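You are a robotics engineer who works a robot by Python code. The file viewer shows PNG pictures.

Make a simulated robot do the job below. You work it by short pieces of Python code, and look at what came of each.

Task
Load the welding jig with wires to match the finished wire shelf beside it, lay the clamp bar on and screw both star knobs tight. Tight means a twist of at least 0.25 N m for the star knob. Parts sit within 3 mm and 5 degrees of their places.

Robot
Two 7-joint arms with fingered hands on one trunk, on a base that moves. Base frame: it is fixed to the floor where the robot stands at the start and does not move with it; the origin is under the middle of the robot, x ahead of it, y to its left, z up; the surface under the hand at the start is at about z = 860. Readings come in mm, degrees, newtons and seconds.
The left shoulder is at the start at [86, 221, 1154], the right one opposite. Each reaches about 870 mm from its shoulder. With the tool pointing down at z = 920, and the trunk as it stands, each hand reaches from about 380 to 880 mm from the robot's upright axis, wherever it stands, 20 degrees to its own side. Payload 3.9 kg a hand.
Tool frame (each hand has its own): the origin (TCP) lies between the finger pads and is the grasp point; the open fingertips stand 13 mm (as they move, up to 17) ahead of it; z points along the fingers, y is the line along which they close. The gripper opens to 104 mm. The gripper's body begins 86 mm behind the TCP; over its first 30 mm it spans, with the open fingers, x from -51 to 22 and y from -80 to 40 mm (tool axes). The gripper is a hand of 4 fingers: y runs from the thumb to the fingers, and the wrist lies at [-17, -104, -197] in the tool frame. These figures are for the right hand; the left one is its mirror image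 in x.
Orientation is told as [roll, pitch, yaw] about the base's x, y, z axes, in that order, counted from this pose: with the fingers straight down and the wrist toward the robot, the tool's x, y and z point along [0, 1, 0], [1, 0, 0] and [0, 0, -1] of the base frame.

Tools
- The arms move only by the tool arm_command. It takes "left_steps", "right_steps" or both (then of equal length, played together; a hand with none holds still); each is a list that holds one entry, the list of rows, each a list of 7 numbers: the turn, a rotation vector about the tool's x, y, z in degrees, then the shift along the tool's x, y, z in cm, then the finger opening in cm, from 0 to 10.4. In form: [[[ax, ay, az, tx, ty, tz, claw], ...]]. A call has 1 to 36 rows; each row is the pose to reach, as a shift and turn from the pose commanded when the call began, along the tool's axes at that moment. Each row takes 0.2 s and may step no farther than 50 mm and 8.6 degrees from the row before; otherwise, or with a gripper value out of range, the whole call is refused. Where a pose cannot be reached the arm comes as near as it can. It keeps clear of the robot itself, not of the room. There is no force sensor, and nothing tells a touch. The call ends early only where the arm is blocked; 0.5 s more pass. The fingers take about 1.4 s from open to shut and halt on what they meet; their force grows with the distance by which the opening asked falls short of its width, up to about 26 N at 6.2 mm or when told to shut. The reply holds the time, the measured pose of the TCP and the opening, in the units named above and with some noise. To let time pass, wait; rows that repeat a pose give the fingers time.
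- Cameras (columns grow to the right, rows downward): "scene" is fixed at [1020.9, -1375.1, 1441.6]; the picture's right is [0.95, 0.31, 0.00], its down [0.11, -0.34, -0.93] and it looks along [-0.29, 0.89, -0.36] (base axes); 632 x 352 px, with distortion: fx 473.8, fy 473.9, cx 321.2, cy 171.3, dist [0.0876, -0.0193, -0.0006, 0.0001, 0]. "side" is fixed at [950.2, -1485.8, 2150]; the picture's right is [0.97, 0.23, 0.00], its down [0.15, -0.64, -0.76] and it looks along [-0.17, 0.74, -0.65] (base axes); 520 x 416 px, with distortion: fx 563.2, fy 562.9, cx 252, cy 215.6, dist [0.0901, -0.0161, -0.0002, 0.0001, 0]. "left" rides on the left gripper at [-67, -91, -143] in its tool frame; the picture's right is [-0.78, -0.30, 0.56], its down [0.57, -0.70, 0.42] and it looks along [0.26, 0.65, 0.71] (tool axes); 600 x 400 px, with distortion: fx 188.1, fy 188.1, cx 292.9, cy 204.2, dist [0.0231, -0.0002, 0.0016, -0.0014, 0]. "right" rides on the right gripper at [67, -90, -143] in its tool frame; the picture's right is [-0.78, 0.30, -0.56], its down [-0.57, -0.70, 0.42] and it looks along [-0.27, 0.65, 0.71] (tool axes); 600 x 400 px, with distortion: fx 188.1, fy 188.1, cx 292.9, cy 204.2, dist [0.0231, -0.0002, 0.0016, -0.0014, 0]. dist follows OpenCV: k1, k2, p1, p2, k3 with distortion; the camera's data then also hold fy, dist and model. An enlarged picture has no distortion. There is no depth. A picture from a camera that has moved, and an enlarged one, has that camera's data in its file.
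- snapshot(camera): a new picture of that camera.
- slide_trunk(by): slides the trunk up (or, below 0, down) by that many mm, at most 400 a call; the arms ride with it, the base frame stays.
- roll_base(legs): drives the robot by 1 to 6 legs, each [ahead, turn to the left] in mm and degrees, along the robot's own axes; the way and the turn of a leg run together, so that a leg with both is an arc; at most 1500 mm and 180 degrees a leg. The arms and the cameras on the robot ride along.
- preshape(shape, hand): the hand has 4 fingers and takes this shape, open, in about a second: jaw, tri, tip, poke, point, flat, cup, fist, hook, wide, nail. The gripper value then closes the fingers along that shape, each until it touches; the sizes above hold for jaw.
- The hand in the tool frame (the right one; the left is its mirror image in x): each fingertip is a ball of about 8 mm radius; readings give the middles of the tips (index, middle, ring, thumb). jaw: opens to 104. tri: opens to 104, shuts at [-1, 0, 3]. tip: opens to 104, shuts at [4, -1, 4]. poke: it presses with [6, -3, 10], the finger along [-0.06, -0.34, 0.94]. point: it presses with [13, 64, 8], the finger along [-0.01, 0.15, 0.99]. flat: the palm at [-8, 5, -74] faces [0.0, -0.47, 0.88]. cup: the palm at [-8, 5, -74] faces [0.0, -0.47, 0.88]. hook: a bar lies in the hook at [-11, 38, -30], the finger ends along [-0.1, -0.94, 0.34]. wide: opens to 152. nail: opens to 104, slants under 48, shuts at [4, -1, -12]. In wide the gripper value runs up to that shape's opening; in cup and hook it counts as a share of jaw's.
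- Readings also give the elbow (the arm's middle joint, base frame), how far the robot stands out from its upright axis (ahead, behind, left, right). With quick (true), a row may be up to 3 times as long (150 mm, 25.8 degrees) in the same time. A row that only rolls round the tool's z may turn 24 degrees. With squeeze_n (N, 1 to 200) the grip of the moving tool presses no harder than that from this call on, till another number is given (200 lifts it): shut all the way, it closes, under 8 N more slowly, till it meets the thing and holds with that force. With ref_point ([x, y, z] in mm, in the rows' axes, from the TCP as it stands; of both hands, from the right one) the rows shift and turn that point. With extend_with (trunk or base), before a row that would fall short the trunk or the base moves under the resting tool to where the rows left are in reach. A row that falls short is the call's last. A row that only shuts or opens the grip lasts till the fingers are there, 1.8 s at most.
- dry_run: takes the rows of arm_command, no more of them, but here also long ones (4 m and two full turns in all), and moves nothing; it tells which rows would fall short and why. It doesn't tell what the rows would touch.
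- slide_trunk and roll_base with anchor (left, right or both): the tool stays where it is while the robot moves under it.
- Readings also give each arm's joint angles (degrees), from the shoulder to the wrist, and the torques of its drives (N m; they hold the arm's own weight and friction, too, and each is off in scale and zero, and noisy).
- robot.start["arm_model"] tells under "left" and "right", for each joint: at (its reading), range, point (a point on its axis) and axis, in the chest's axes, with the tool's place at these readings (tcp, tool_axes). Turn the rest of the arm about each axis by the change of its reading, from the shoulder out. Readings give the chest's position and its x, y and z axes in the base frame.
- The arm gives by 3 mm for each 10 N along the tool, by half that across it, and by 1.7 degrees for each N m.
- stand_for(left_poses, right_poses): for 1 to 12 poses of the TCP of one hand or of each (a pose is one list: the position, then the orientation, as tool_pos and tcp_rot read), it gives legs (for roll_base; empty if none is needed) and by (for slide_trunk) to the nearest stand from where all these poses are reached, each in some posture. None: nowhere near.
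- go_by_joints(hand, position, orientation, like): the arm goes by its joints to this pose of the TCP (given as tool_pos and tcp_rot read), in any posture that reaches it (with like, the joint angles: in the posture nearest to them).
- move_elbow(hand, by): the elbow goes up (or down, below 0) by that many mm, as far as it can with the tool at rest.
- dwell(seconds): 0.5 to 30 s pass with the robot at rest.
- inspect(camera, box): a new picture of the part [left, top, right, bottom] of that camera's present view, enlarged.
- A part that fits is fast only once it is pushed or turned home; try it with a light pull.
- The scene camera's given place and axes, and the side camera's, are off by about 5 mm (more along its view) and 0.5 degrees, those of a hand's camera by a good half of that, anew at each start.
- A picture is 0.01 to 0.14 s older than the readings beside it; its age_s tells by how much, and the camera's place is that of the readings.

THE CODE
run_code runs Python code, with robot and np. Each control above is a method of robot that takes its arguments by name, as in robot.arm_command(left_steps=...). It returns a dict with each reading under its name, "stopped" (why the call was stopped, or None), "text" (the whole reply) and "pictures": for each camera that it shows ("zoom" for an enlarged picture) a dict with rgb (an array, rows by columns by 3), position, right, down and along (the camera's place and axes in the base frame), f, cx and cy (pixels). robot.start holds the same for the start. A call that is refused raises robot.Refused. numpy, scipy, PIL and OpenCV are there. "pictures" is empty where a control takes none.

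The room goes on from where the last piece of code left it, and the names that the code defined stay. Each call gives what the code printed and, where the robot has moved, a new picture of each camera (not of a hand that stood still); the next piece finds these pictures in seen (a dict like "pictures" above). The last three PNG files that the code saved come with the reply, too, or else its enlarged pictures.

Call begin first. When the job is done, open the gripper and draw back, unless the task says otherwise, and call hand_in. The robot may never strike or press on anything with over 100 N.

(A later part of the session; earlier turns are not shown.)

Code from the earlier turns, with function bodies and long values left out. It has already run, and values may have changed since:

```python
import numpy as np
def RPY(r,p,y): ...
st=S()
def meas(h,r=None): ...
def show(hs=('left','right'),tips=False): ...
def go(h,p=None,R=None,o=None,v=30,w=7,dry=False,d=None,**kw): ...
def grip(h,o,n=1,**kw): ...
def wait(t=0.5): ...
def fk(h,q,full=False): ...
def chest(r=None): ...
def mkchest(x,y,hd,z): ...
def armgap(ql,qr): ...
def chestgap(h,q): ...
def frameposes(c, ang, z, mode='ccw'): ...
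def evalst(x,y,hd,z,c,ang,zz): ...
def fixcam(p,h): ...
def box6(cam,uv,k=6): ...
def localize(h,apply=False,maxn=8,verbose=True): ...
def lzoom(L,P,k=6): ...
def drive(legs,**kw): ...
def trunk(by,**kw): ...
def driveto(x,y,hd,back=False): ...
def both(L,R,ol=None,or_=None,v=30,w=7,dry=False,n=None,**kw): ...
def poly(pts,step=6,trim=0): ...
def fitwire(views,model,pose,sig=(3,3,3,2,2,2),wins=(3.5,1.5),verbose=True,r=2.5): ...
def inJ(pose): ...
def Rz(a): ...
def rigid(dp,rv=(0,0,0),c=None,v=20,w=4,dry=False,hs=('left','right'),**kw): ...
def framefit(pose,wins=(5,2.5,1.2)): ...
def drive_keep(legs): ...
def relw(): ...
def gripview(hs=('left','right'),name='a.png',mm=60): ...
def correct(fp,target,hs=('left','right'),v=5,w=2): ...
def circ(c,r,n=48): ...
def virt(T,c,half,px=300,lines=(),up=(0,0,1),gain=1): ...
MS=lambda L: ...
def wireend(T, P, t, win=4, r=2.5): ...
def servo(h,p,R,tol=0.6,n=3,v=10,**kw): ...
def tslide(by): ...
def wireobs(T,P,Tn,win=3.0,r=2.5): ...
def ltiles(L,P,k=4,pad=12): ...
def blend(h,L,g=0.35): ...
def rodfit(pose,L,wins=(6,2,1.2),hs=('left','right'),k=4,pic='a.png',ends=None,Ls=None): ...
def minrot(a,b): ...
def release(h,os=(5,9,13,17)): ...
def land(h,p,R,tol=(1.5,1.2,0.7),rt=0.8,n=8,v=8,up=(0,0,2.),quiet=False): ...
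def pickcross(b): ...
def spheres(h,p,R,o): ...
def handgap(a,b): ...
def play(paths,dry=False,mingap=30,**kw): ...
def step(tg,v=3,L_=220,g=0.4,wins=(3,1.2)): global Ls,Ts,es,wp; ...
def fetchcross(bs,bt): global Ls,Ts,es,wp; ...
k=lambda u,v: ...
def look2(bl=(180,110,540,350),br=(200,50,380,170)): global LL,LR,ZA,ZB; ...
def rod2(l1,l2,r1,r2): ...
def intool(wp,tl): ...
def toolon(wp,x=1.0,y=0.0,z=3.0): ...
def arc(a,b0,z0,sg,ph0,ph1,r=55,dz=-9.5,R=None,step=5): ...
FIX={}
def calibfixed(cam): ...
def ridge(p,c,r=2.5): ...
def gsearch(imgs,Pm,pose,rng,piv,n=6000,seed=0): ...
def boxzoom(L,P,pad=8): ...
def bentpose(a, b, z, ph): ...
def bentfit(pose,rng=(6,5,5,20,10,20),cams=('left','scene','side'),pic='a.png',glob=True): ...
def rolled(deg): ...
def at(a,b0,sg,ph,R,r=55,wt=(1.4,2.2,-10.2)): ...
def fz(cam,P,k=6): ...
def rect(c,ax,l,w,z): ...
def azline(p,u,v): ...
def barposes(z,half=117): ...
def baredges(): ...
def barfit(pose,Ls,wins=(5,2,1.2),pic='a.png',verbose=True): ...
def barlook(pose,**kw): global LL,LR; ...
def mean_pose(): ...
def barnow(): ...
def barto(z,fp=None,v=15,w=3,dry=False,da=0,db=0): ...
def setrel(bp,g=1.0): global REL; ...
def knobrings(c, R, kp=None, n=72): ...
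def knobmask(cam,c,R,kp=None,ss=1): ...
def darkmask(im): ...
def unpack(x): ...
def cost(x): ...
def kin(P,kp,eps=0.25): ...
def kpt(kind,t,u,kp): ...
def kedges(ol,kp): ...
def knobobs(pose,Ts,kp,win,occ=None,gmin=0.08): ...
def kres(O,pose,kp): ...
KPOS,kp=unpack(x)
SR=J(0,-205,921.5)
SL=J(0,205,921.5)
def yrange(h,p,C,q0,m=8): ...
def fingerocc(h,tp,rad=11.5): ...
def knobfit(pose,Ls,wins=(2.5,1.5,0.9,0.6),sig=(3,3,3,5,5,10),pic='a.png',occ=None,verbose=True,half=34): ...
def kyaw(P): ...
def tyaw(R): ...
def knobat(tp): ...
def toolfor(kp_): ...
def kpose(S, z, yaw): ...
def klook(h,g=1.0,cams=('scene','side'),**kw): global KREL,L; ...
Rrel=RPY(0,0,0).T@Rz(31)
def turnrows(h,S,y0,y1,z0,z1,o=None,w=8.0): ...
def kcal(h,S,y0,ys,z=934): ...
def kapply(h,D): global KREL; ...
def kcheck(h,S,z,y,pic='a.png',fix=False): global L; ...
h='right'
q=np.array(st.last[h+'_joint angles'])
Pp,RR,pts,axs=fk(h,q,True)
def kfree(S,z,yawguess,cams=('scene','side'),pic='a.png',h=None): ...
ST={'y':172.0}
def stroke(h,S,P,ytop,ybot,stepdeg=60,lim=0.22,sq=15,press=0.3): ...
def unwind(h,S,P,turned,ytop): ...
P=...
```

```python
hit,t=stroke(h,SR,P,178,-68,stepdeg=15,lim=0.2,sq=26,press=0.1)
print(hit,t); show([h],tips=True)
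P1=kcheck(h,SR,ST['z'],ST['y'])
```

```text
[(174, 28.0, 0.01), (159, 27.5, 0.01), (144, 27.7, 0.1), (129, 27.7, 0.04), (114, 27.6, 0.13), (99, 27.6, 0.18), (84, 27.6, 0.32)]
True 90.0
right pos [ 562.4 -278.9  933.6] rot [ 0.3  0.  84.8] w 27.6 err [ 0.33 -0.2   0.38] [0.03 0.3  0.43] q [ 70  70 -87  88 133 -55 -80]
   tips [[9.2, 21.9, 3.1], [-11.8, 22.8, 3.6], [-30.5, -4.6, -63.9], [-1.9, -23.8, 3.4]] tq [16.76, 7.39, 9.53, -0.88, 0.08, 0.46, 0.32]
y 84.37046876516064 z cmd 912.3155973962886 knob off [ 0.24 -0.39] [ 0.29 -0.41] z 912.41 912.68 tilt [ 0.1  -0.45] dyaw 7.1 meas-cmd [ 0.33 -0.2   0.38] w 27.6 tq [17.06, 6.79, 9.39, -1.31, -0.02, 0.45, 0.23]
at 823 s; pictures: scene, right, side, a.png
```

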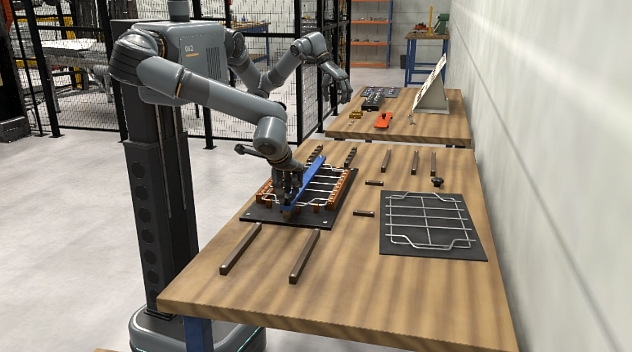

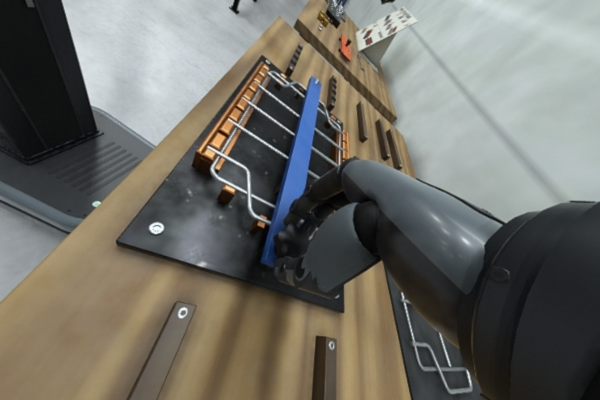

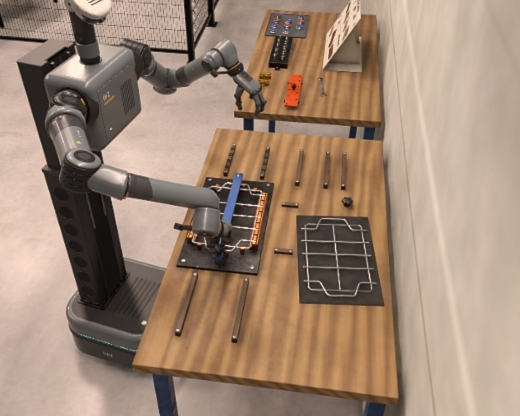

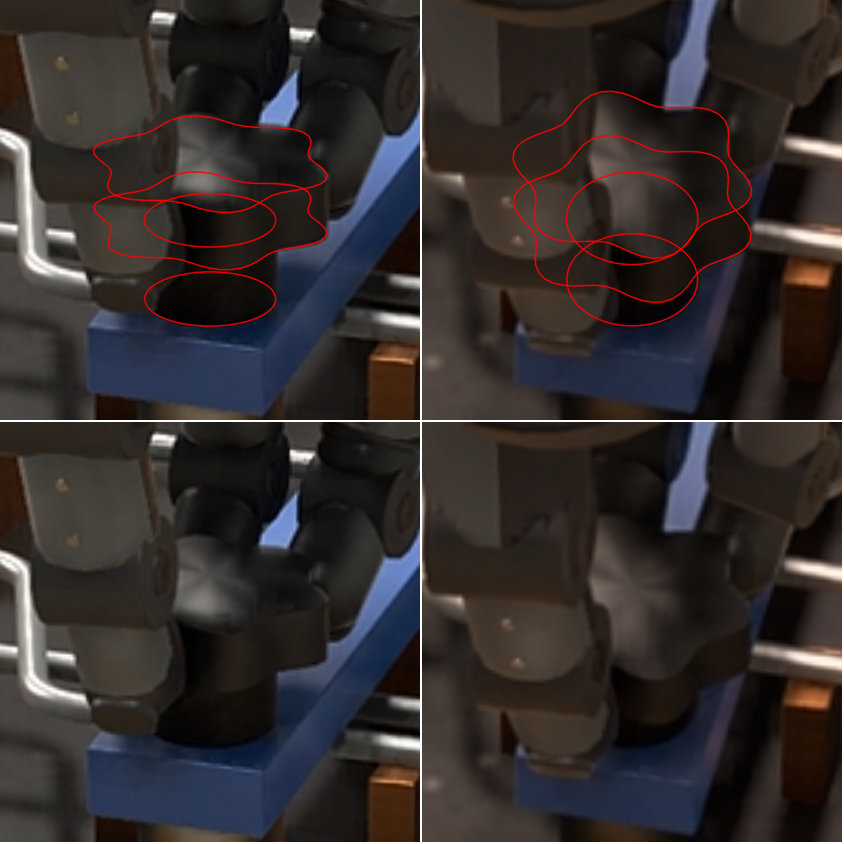

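```python
def tqavg(h,n=4):
    a=[]
    for i in range(n): wait(0.5); a.append(st.last[h+'_joint torques'])
    return np.mean(a,0),np.std(a,0)
def knobyaw(h,S,yk,z=912.45,pic='a.png'):
    L=localize(h,verbose=False,maxn=5)
    P=knobfit((np.array([S[0]+0.25,S[1]-0.35,z]),Rz(yk)),[L,FIX['scene'],FIX['side']],occ=fingerocc(h,L['tool']),sig=(.3,.3,.3,.2,.2,10),wins=(2,1.2,.8,.6),verbose=False,pic=pic)
    return kyaw(P)
yk=ST['y']+31+7
for i in range(4):
    y1=ST['y']-8; play({h:turnrows(h,SR,ST['y'],y1,ST['z'],ST['z'],w=4)}); ST['y']=y1
    t_now=st.last[h+'_joint torques'][6]
    m,s=tqavg(h); yk=knobyaw(h,SR,yk-5)
    print(round(y1),'first',t_now,'tq',m,s[6].round(3),'knob',round(yk,1),'lag',round(yk-31-y1,1),'w',st.last[h+'_gripper_width'],st.last[h+'_fingertips'])
    if m[6]>0.42 or yk-31-y1>18: break
```

```text
76 first 0.33 tq [16.88  6.77  9.74 -1.05  0.03  0.74  0.29] 0.011 knob 114.6 lag 7.3 w 27.5 [[9.2, 21.9, 3.1], [-11.8, 22.8, 3.6], [-30.5, -4.6, -63.9], [-0.1, -24.4, 3.4]]
68 first 0.37 tq [15.59  6.84  9.12 -0.67  0.09  0.35  0.38] 0.007 knob 107.9 lag 8.5 w 27.6 [[8.7, 20.7, 2.7], [-11.8, 22.8, 3.6], [-30.5, -4.6, -63.9], [-0.1, -24.4, 3.4]]
60 first 0.41 tq [15.09  7.47  8.6  -2.09 -0.36  0.62  0.35] 0.005 knob 100.6 lag 9.3 w 27.6 [[8.8, 22.1, 3.5], [-11.8, 22.8, 3.6], [-30.5, -4.6, -63.9], [-0.1, -24.4, 3.4]]
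52 first 0.45 tq [14.87  5.71  8.76 -0.93 -0.09  0.7   0.46] 0.011 knob 93.3 lag 10.0 w 27.6 [[8.8, 22.1, 3.5], [-11.8, 22.8, 3.6], [-30.5, -4.6, -63.9], [-0.1, -24.4, 3.4]]
at 836 s; pictures: scene, right, side, a.png
```

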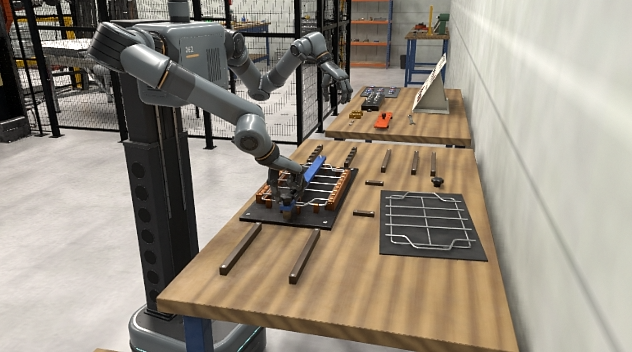

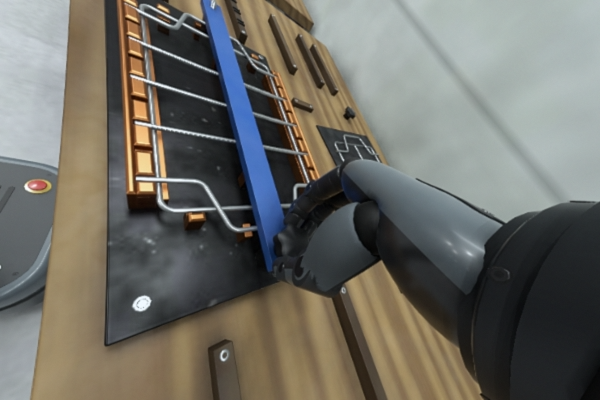

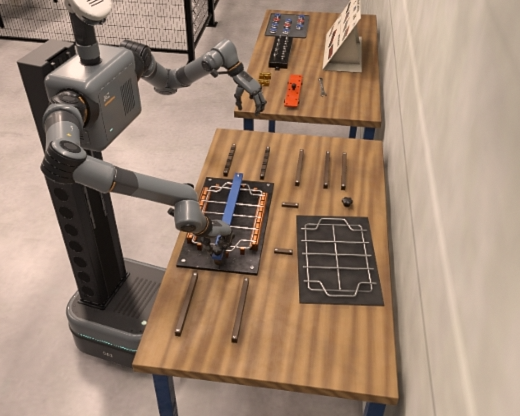

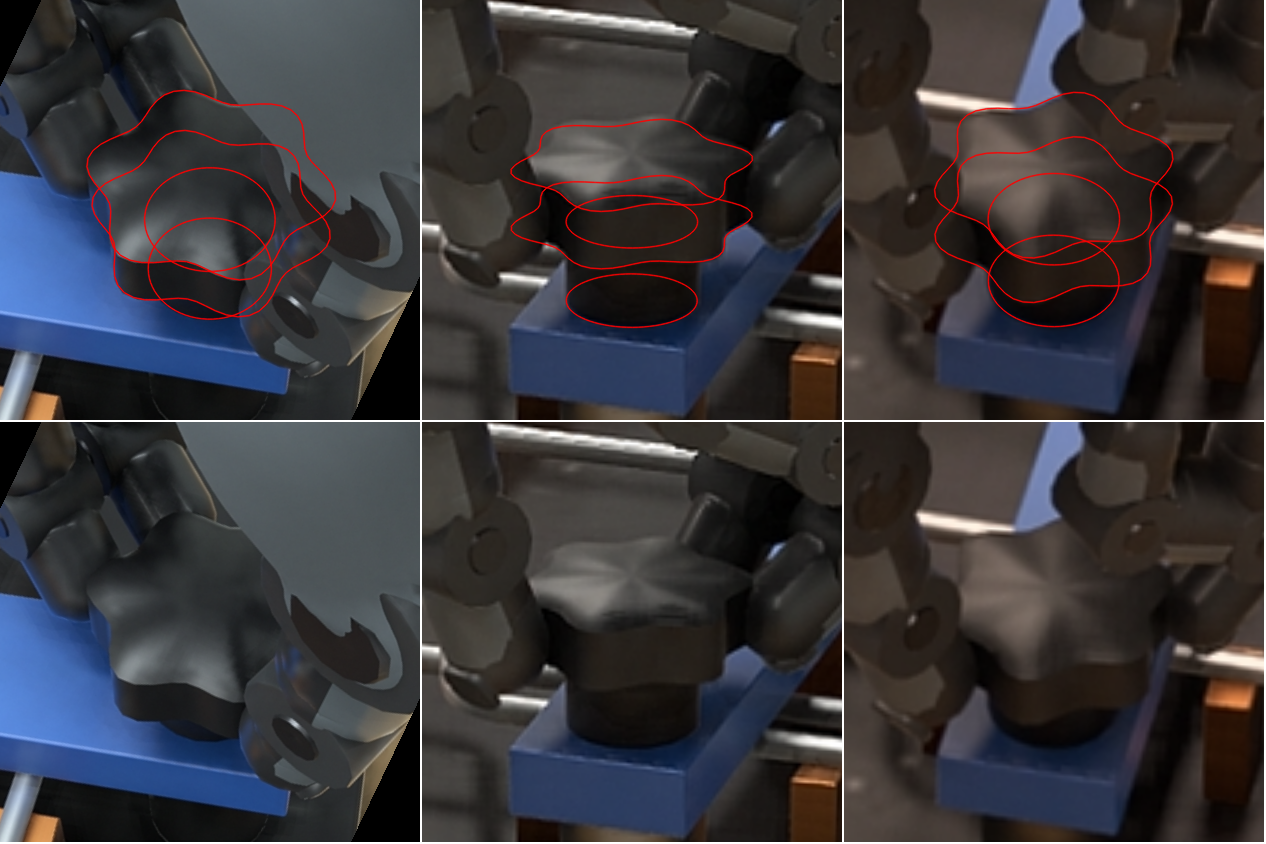

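```python
def wrench(h,dt,S):
    q=np.array(st.last[h+'_joint angles']); Pp,RR,pts,axs=fk(h,q,True); C=chest()
    pts=pts@C[1].T+C[0]; axs=axs@C[1].T; c=np.array([S[0],S[1],931.5])
    A=np.c_[np.cross(axs,(c-pts)/1000),axs]; sg=np.array([.3,.3,.2,.2,.06,.06,.02])
    pr=np.diag([1/20,1/20,1/20,1/.1,1/.1,1/10])
    w=np.linalg.lstsq(np.vstack([A/sg[:,None],pr]),np.r_[dt/sg,np.zeros(6)],rcond=None)[0]
    return w
m1=m.copy()
grip(h,31); grip(h,36); grip(h,44); grip(h,52)
m0,s0=tqavg(h); print(m0,m1-m0,'wrench',wrench(h,m1-m0,SR))
P=kfree(SR,912.45,yk,h=h); KR_final=P
go(h,d=[0,0,25],v=8); go(h,d=[0,0,70],v=20)
P=kfree(SR,912.45,yk)
```

```text
[14.95  5.54  8.82 -0.73 -0.42  0.5   0.03] [-0.07  0.18 -0.06 -0.2   0.33  0.2   0.43] wrench [-0.04  0.52 -0.07 -0.    0.   -0.52]
 knob off [ 0.37 -0.49] z 912.73 yaw 94.4 mod60 34.4
 knob off [ 0.31 -0.59] z 912.65 yaw 94.1 mod60 34.1
at 844 s; pictures: scene, right, side, a.png
```

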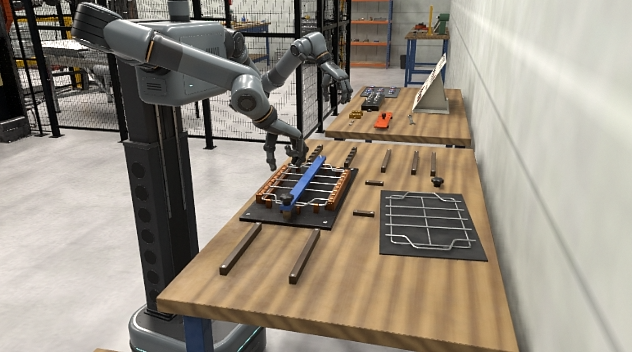

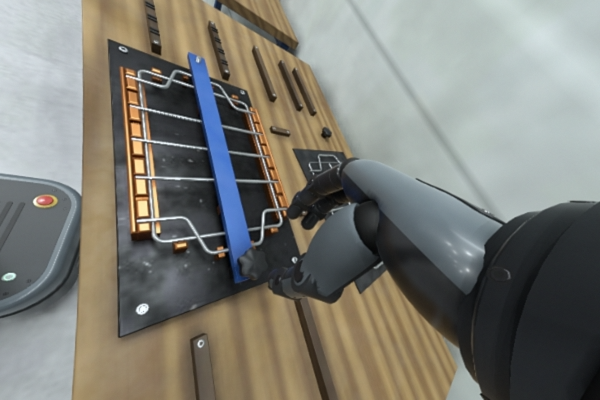

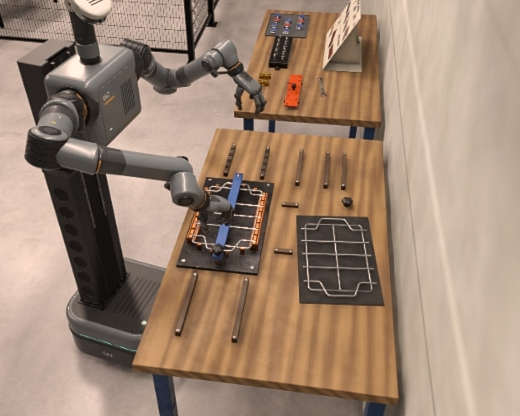

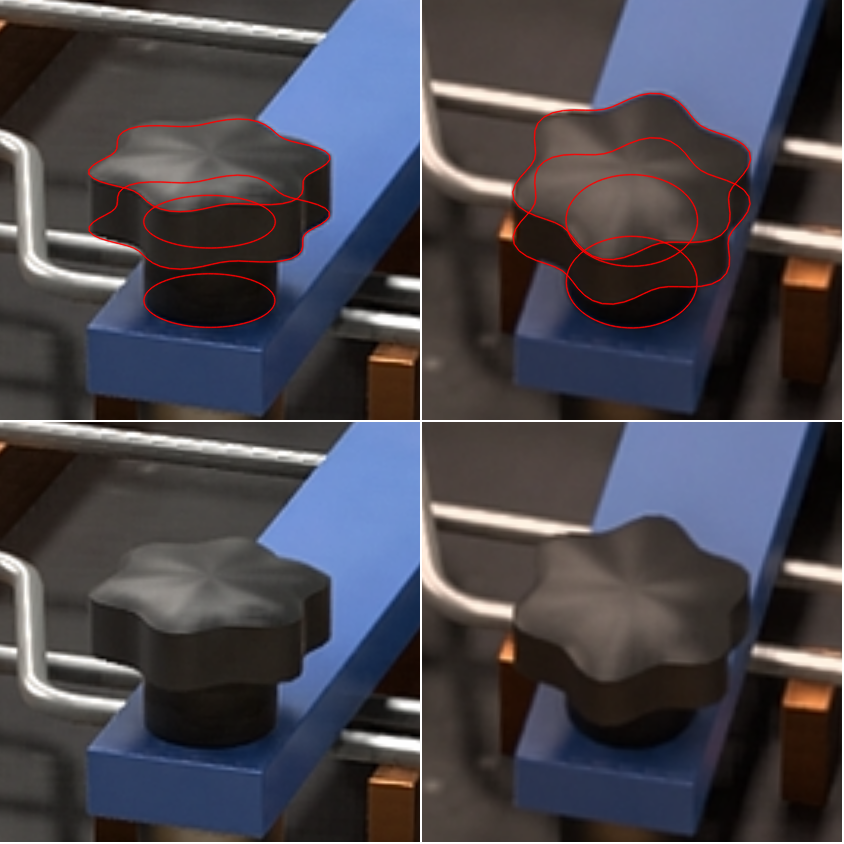

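```python
go('right',[540,-400,1070],10,v=25)
ql=np.array(st.last['left_joint angles'])
for (x,y,hd) in [(39,29,-6.6),(-20,36,-6.6),(-20,36,5),(0,-20,5),(-10,-50,10),(0,-100,0),(0,-100,12)]:
    C=mkchest(x,y,hd,1281); print(x,y,hd,yrange('left',SL+[0,0,14],C,[40,60,-60,120,30,-70,70],m=6))
go('left',[560,260,1050],-30.15,v=25)
drive([[185,0]])
k1=KPOS[0][0]; ky1=kyaw(KPOS[0])-30; print(k1,ky1)
Rk=RPY(0,0,ky1); pk=k1+[0,0,22.3]-Rk@[0.6,0,0]
print(go('left',pk,Rk,dry=True)['text'][:100]); show(['left','right'])
```

```text
39 29 -6.6 ([-247, 53], 1129)
-20 36 -6.6 ([-232, 68], 1156)
-20 36 5 ([-220, 80], 1152)
0 -20 5 ([-220, 80], 1155)
-10 -50 10 ([-200, 85], 1155)
0 -100 0 ([-210, 90], 1166)
0 -100 12 ([-198, 102], 1158)
base [225.8, 6.0, -6.8] None
[931.07 116.08 860.  ] -30.17451510730561
every row is in reach
left fingertips at the last pose, as now bent (base frame): [[956.0, 88.0, 878
left pos [ 747.1  235.  1050.6] rot [  0.1   0.3 -30. ] w 53.3 err [0. 0. 0.] [0. 0. 0.] q [  1  47   3 132  52 -84   8]
right pos [ 725.3 -426.  1070. ] rot [ 0.3  0.  10. ] w 50.6 err [0. 0. 0.] [0. 0. 0.] q [  92  105 -107  121   84  -32   22]
at 850 s; pictures: scene, right, left, side
```

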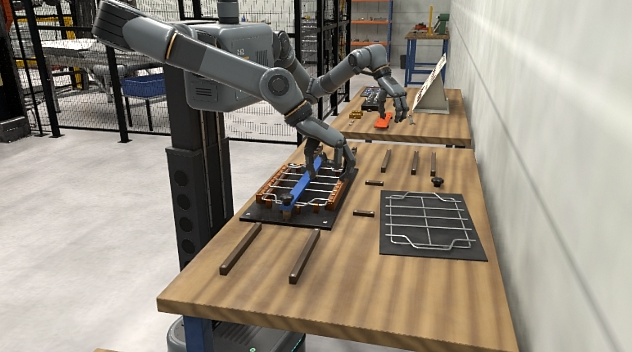

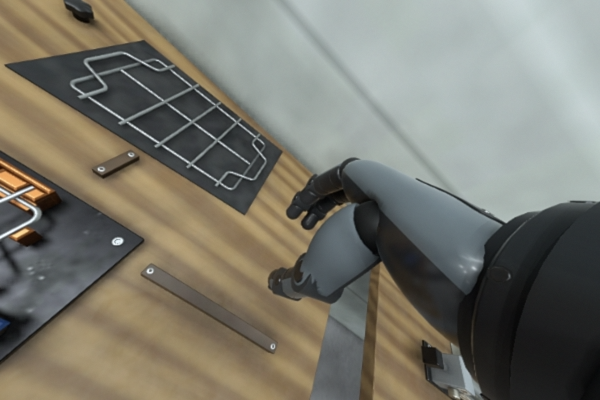

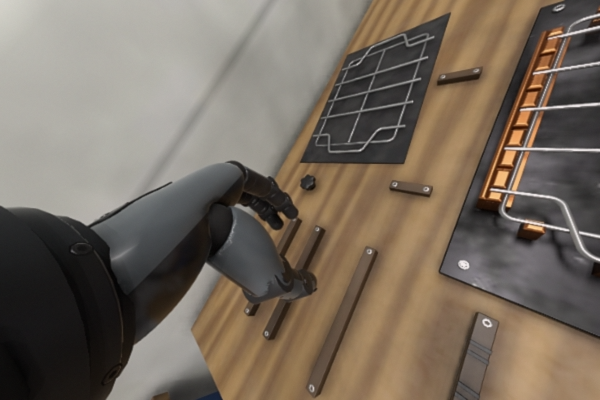

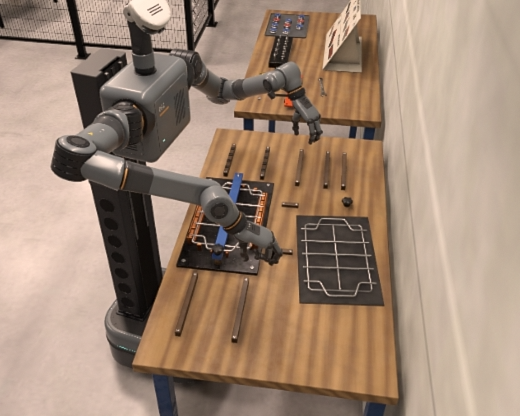

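```python
h='left'
print(st.last['left_elbow'])
st.last=robot.move_elbow(hand='left',by=100); print(st.last['stopped'],st.last['left_elbow'])
go(h,pk+[0,0,70],Rk,o=52,v=30)
go(h,pk+[0,0,25],Rk,v=10)
L=localize(h); show([h],tips=True); print(st.last['left_elbow'])
P2=knobfit(KPOS[0],[L],sig=(3,3,.1,.1,.1,10),wins=(4,2.5,1.5,.9,.6),occ=fingerocc(h,L['tool']))
```

```text
[377.0, 422.5, 1084.5]
None [373.4, 482.4, 1168.0]
left loc ['b2'] res 0.1 true-meas [ 0.01  0.24  0.08  0.01  0.   -0.  ] true-cmd [-0.76 -0.22 -0.52] [-0.04 -0.08  0.07]
left pos [930.  115.1 906.7] rot [  0.   -0.1 -30.1] w 52.5 err [-0.77 -0.46 -0.6 ] [-0.05 -0.09  0.07] q [ 36  38 -38  81  44 -54  12]
   tips [[-10.1, 34.3, 3.3], [10.7, 34.7, 4.9], [30.1, -6.9, -54.4], [0.3, -34.7, 2.4]] tq [16.04, 3.87, 7.54, 3.53, -0.93, 0.83, 0.02]
[532.7, 334.9, 1111.2]
knob n [114] inl [110] J [400.61 154.41 860.02] tilt [-0.  0.] yaw -0.4
   in tool: head mid [ 0.74  0.79 27.76] tilt [0.01 0.09] relyaw 29.7
at 856 s; pictures: scene, left, side, a.png
```

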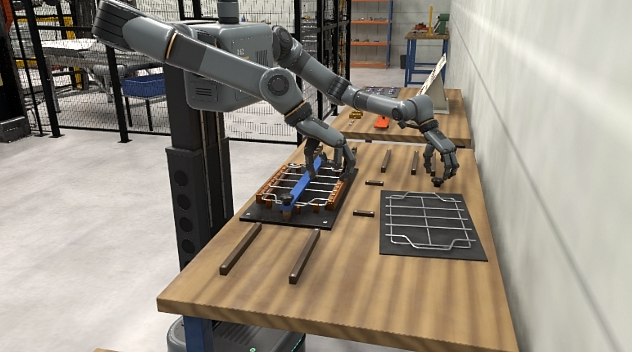

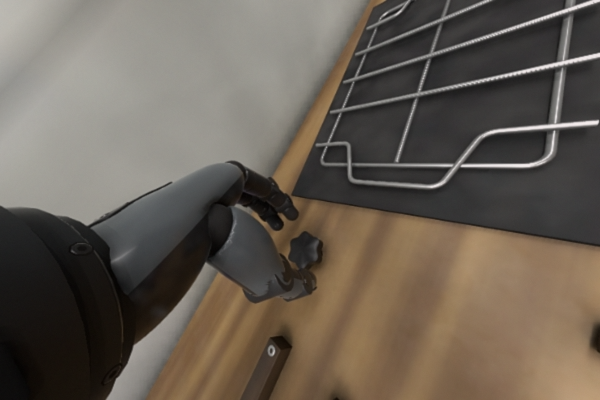

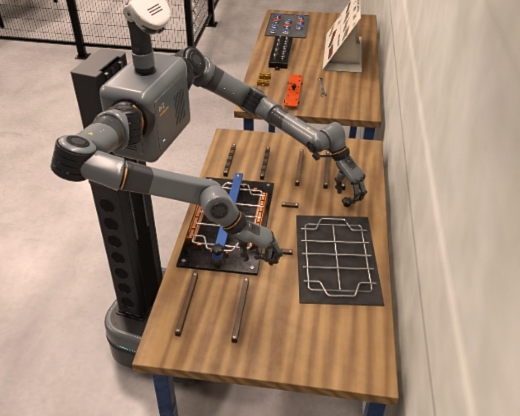

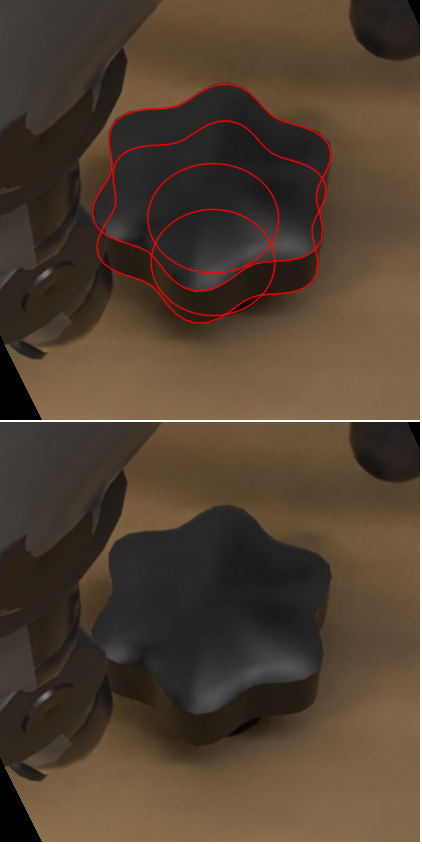

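```python
go(h,pk+[0,0,0.8],Rk,v=6)
L=localize(h,verbose=False)
P2=knobfit(KPOS[0],[L],sig=(3,3,.1,.1,.1,10),wins=(3,2,1.5,.9,.6),occ=fingerocc(h,L['tool']),pic=None)
hm=L['tool'][1].T@(P2[0]+[0,0,19]-L['tool'][0])
assert np.abs(hm-[0.6,0,3.8]).max()<2.2
grip(h,44); grip(h,20,squeeze_n=15)
show([h],tips=True)
go(h,d=[0,0,20],v=8)
KREL=(np.array([0.9,0.5,21.5]),Rrel)
P=klook(h,g=0.7,sig=(2,2,2,2,2,5))
show([h],tips=True)
```

```text
knob n [113] inl [108] J [400.99 154.69 859.05] tilt [0.01 0.01] yaw -0.4
   in tool: head mid [ 0.2  -0.45  4.07] tilt [0.05 0.06] relyaw 29.7
left pos [930.8 114.9 881.3] rot [  0.   -0.1 -30.1] w 33.2 err [ 0.03 -0.66 -1.8 ] [-0.05 -0.09  0.07] q [ 36  36 -39  78  44 -51  11]
   tips [[-9.1, 23.5, 4.4], [11.1, 24.6, 3.7], [30.5, -6.9, -59.3], [0.3, -23.9, 1.9]] tq [16.42, 3.54, 7.2, 3.48, -0.93, 0.85, -0.01]
knob n [74, 85, 93] inl [72, 65, 59] J [400.92 154.2  880.99] tilt [-0.24 -0.53] yaw -0.6
   in tool: head mid [-1.65 -1.26  2.09] tilt [-0.55  0.2 ] relyaw 29.5
   n 1 tool-cmd [ 2.55  0.21 -1.02] [-0.02 -0.09  0.02]
left pos [931.6 116.1 901.8] rot [  0.   -0.1 -30.1] w 32.4 err [ 0.83  0.54 -1.3 ] [-0.05 -0.09  0.07] q [ 36  38 -38  81  44 -54  12]
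   tips [[-9.1, 23.5, 4.4], [11.1, 24.6, 3.7], [29.9, -4.8, -64.4], [0.3, -23.9, 1.9]] tq [16.46, 3.7, 7.49, 3.46, -0.94, 0.89, 0.02]
at 861 s; pictures: scene, left, side, a.png
```

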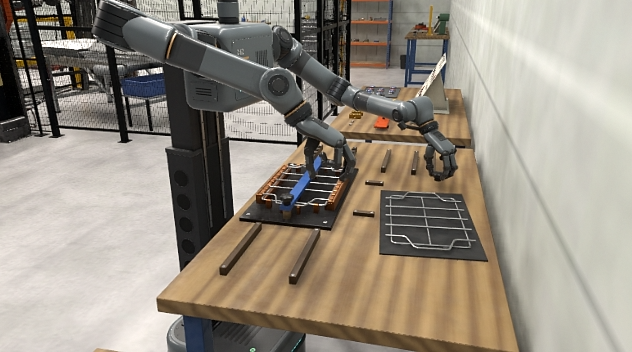

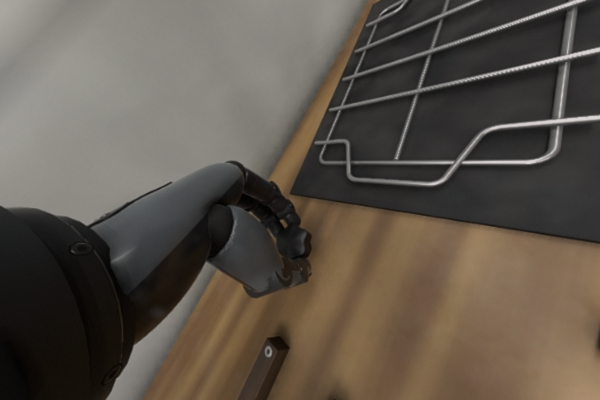

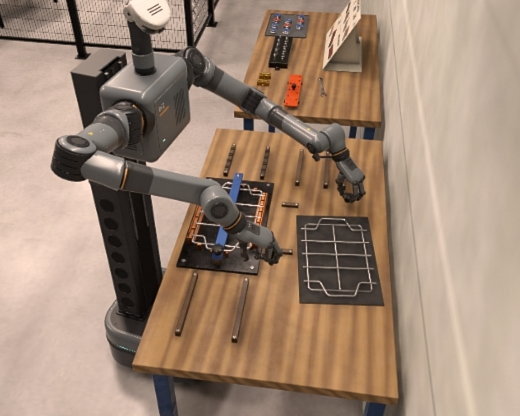

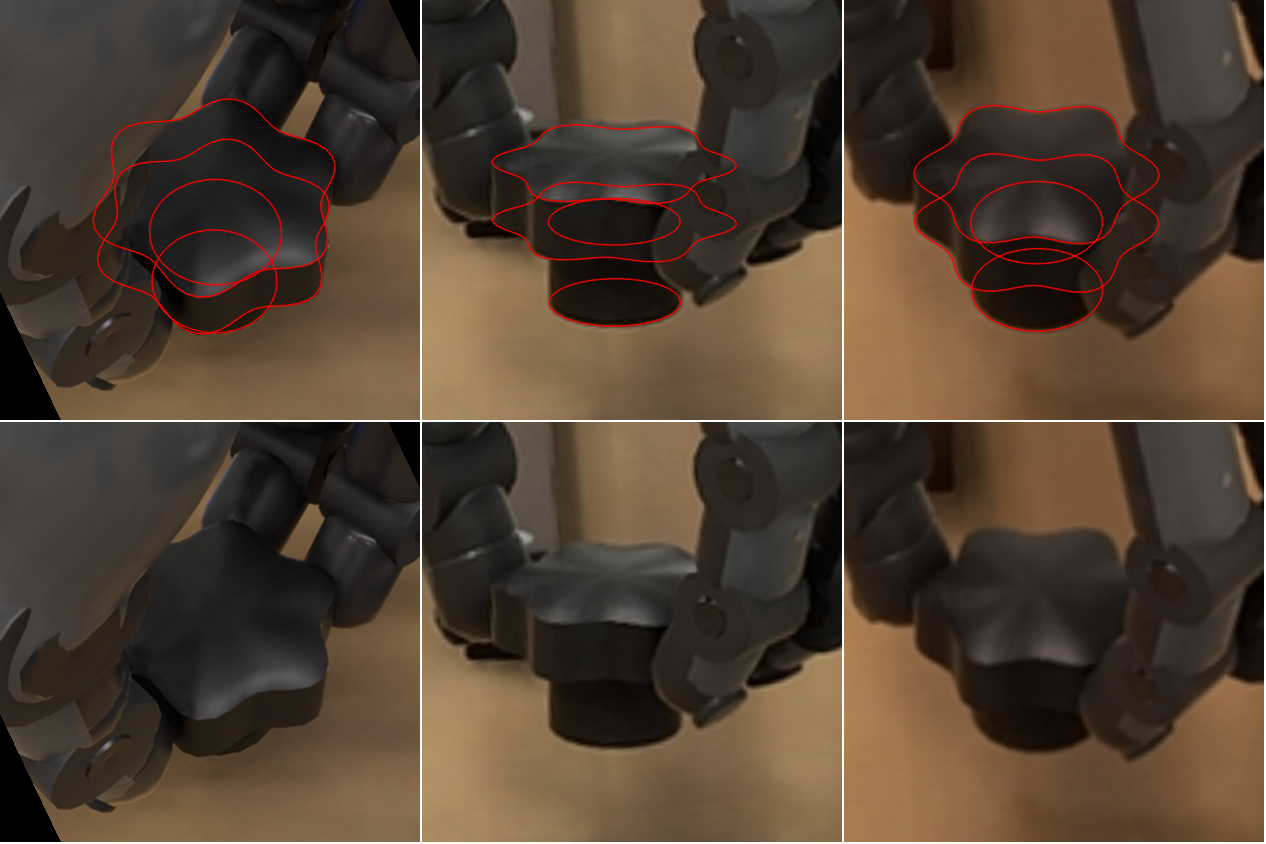

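```python
KREL=(np.array([0.3,0.3,21.2]),RPY(0,0,0).T@Rz(30))
go(h,[880,110,1000],v=25)
go(h,[790,90,1030],v=25)
drive([[-240,0],[0,10]])
show(['left','right'])
go('right',[400,-500,1070],-20,v=30)
go(h,*toolfor(kpose(SL,990,-30)),v=25)
go(h,*toolfor(kpose(SL,936,-30)),v=12)
show(['left','right'])
for a,b in ((-30,70),(-30,-185)): print(play({h:turnrows(h,SL,a,b,934,934)},dry=True)['text'][:150])
```

```text
base [-12.8, 32.5, 2.9] None
left pos [ 527.6  212.2 1030. ] rot [ -0.2  -0.1 -20.4] w 32.4 err [0. 0. 0.] [0. 0. 0.] q [ 25  50 -31 124  41 -76  31]
right pos [ 552.2 -303.8 1070.3] rot [ 0.2  0.  19.8] w 50.6 err [0. 0. 0.] [0. 0. 0.] q [  92  105 -107  121   83  -32   22]
left pos [527.9 129.8 957.1] rot [  0.3   0.3 -29.7] w 32.4 err [ 0.7  -0.75 -0.1 ] [0.41 0.11 0.3 ] q [ 28  41 -44 116  32 -68  28]
right pos [ 399.2 -501.3 1070.7] rot [ -0.2  -0.2 -19.9] w 50.6 err [-0.8 -1.3  0.7] [-0.26 -0.12  0.1 ] q [  85  140 -112  131   66  -36   44]
every row is in reach
left fingertips at the last pose, as now bent (base frame): [[545.0, 149.0, 951.0], [526.0, 156.0, 952.0], [498.0, 135.0, 1019.0
every row is in reach
left fingertips at the last pose, as now bent (base frame): [[505.0, 141.0, 951.0], [503.0, 121.0, 952.0], [531.0, 100.0, 1019.0
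at 874 s; pictures: scene, right, left, side
```

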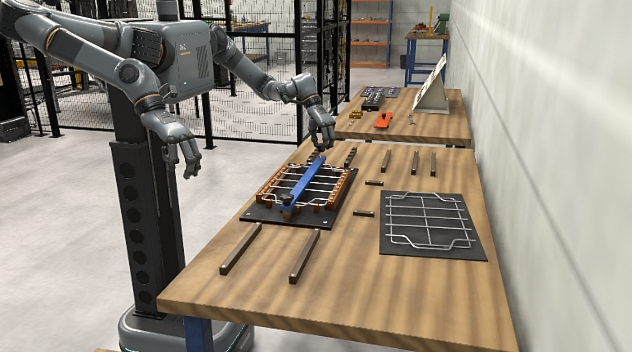

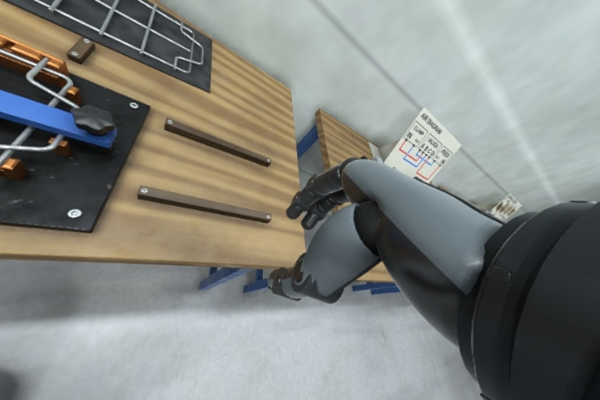

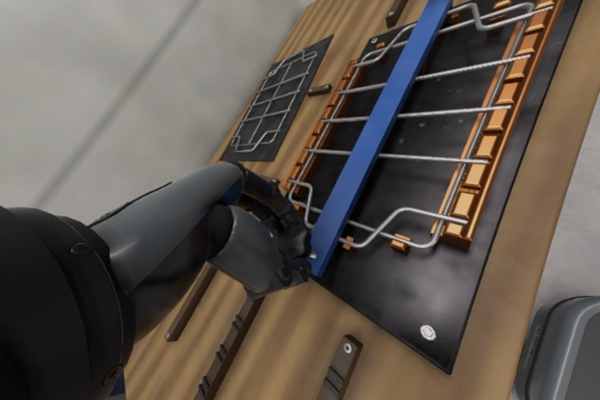

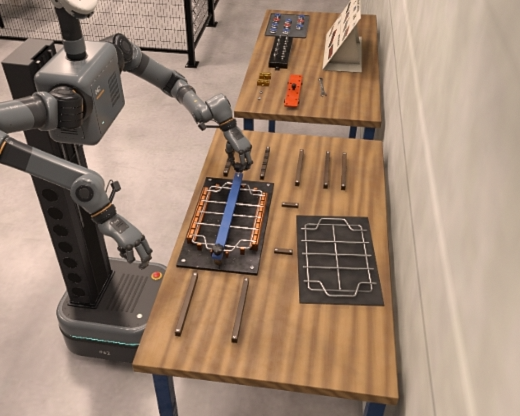

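```python
DL=kcal('left',SL,-30,[-70,-120,-175,-145,-90,-20,20,60,0,45],z=935)
kapply('left',DL); show([h],tips=True); print(st.last['left_elbow'])
```

```text
-70 n 4 3cam [-0.5  -0.91  0.38] fix [ 0.01 -1.04  0.64] loc [ 1.53 -1.56  1.5 ] meas [ 0.88 -0.93  0.9 ] intool [-1.47 -0.98 22.31]
-120 n 5 3cam [-0.81 -1.41 -0.52] fix [-0.57 -1.86 -0.28] loc [ 0.93 -1.66 -0.28] meas [ 0.4  -0.96  0.3 ] intool [-1.32  0.84 21.45]
-175 n 5 3cam [-1.32 -1.54  0.26] fix [-1.38 -1.78  0.39] loc [-0.32 -2.41  0.79] meas [-0.18 -2.48  0.9 ] intool [-0.6   1.16 21.73]
-145 n 4 3cam [-1.07 -0.87 -0.92] fix [-1.02 -1.09 -0.72] loc [ 2.   -1.53 -1.45] meas [ 1.32 -0.87 -1.9 ] intool [-1.92  2.47 20.68]
-90 n 5 3cam [-1.53 -1.41 -0.03] fix [-1.66 -1.37 -0.08] loc [-1.49 -1.87 -0.29] meas [-0.51 -1.35  0.1 ] intool [ 0.27 -0.24 20.93]
-20 n 5 3cam [ 0.83  0.77 -0.8 ] fix [ 1.17  0.33 -0.55] loc [ 0.13 -1.59 -0.99] meas [ 0.28 -0.58 -0.9 ] intool [ 2.76  0.12 21.01]
20 n 5 3cam [-0.29  0.45 -0.66] fix [-0.22  0.36 -0.49] loc [-0.81 -0.89 -1.58] meas [-0.13 -0.67 -1.6 ] intool [ 1.26  1.26 20.29]
60 n 5 3cam [-1.18  0.96 -0.97] fix [-1.09  0.94 -0.56] loc [ 0.49 -1.95 -1.26] meas [ 1.18 -1.75 -1.5 ] intool [ 3.11  1.99 20.92]
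0 n 5 3cam [ 0.42  0.16 -0.31] fix [ 0.49  0.1  -0.29] loc [ 0.97 -1.14 -1.5 ] meas [ 0.39 -0.75 -0.6 ] intool [ 1.57 -0.25 20.01]
45 n 5 3cam [-0.77  0.56 -0.7 ] fix [-0.52  0.3  -0.42] loc [-0.54 -1.69 -0.84] meas [-0.11 -0.93 -0.9 ] intool [ 2.01  1.63 21.08]
e0 [-0.86 -0.37] e1 [0.59 0.92] ez -0.3323182864934324 rms 0.45127535106632943
[ 0.89  1.22 21.53]
left pos [527.5 129.3 955.3] rot [ 0.1 -0.3 45. ] w 31.2 err [ 0.75 -0.56 -0.9 ] [ 0.28 -0.14  0.  ] q [  53   36  -72  108   28 -106  118]
   tips [[-9.0, 23.9, 3.6], [11.3, 24.1, 4.5], [29.9, -4.1, -64.1], [-0.3, -23.8, 2.9]] tq [14.99, 1.18, 8.16, 2.17, -1.43, -0.38, -0.02]
[286.4, 384.5, 1150.5]
at 896 s; pictures: scene, left, side, a.png
```

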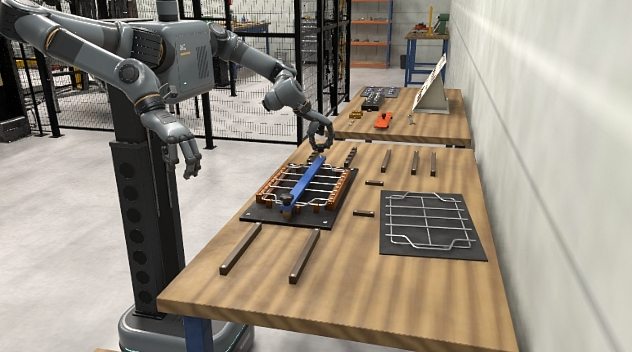

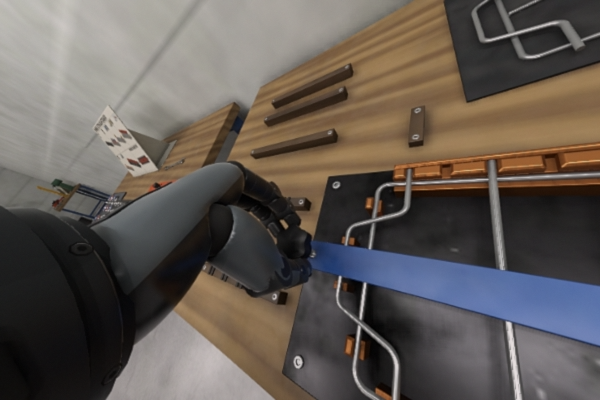

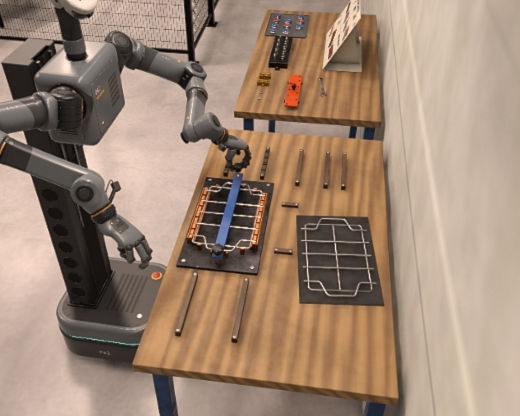

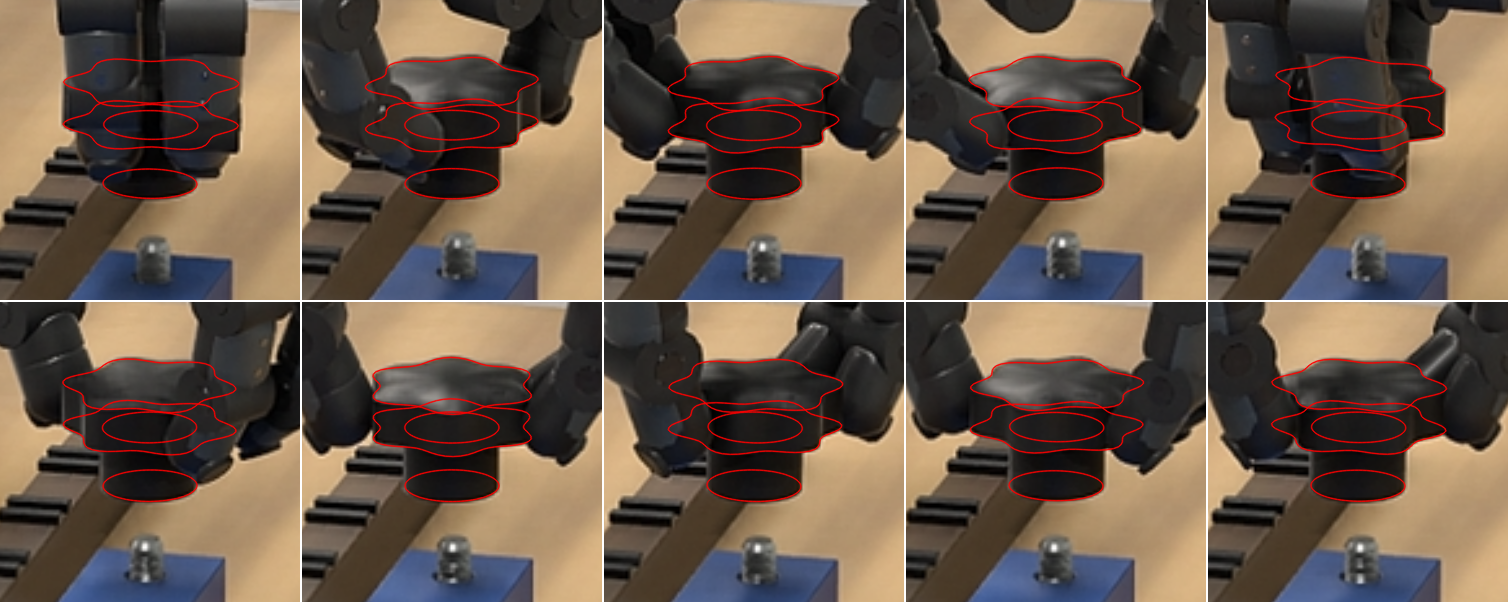

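```python
play({h:turnrows(h,SL,45,56,935,927,w=4)})
go(h,*toolfor(kpose(SL,923.5,56)),v=2)
P=kcheck(h,SL,923.5,56)
assert np.linalg.norm((P[0]-SL)[:2])<1.5
for z in (921,919,917.5,916.3):
    go(h,*toolfor(kpose(SL,z,56)),v=2)
    P=kcheck(h,SL,z,56)
    if P[0][2]-z>1.3: break
```

```text
y 56 z cmd 923.5 knob off [ 0.01 -0.02] [0.48 0.  ] z 923.42 923.57 tilt [ 0.59 -0.57] dyaw -2.4 meas-cmd [ 2.34 -0.05  0.07] w 31.2 tq [14.86, 1.03, 7.82, 2.47, -1.36, -0.49, 0.02]
y 56 z cmd 921 knob off [-0.24  0.39] [-0.28  0.69] z 920.59 920.52 tilt [ 0.43 -0.55] dyaw -2.3 meas-cmd [ 0.94 -0.35  0.27] w 31.2 tq [15.05, 1.24, 7.89, 2.4, -1.36, -0.5, -0.02]
y 56 z cmd 919 knob off [-0.13  0.15] [-0.03  0.21] z 919.15 919.28 tilt [ 1.06 -0.44] dyaw -2.0 meas-cmd [0.84 0.05 0.37] w 31.2 tq [15.08, 0.7, 7.93, 2.44, -1.38, -0.49, 0.04]
y 56 z cmd 917.5 knob off [0.2  0.02] [ 0.5 -0.1] z 917.75 917.89 tilt [-0.31 -0.48] dyaw -1.8 meas-cmd [ 2.34  0.25 -0.23] w 32.8 tq [14.94, 0.89, 8.25, 2.28, -1.45, -0.37, 0.01]
y 56 z cmd 916.3 knob off [0.25 0.06] [ 0.6  -0.16] z 917.75 917.9 tilt [-0.31 -0.37] dyaw -1.8 meas-cmd [ 2.14 -0.15  0.87] w 30.9 tq [13.51, 0.54, 6.76, 2.37, -0.97, -0.28, -0.01]
at 903 s; pictures: scene, left, side, a.png
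```

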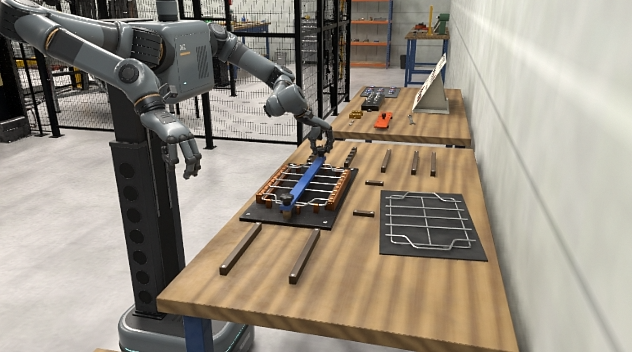

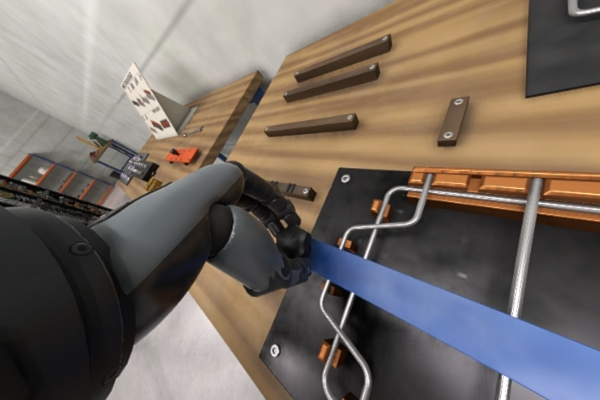

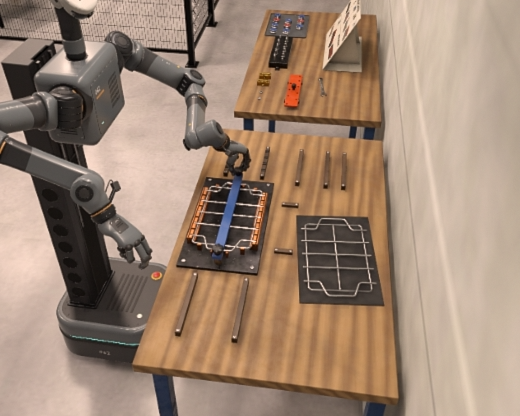

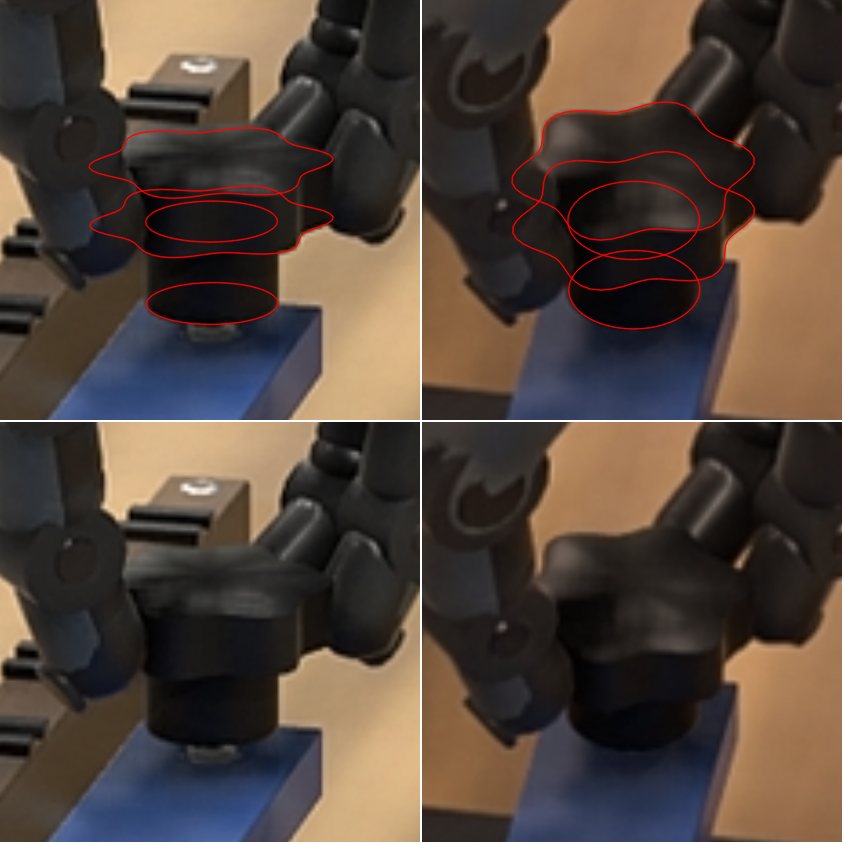

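```python
play({h:turnrows(h,SL,56,-20,916.3,916.1)})
P=kcheck(h,SL,916.1,-20,pic='b.png')
play({h:turnrows(h,SL,-20,-182,916.1,915.7)}); ST['y']=-182
P=kcheck(h,SL,915.7,-182)
show([h],tips=True)
```

```text
y -20 z cmd 916.1 knob off [0.19 0.24] [ 0.71 -0.1 ] z 917.31 917.61 tilt [ 0.17 -0.39] dyaw -1.4 meas-cmd [ 1.44 -0.74  0.47] w 31.8 tq [13.42, 2.99, 8.44, 0.99, -1.06, 0.07, -0.08]
y -182 z cmd 915.7 knob off [0.16 0.21] [0.32 0.  ] z 916.86 916.97 tilt [ 0.35 -0.16] dyaw -2.8 meas-cmd [0.54 1.3  0.57] w 31.2 tq [18.19, 2.46, 6.3, 0.08, -0.23, -0.58, -0.03]
left pos [529.4 132.8 937.8] rot [  0.   -0.2 178.1] w 31.2 err [0.54 1.3  0.57] [0.01 0.2  0.1 ] q [  76   22  -79   57  110 -104 -136]
   tips [[-9.0, 22.9, 4.4], [10.7, 23.8, 4.4], [29.9, -4.1, -64.1], [-0.9, -24.0, 2.9]] tq [18.19, 2.46, 6.3, 0.08, -0.23, -0.58, -0.03]
at 911 s; pictures: scene, left, side, b.png, a.png
```

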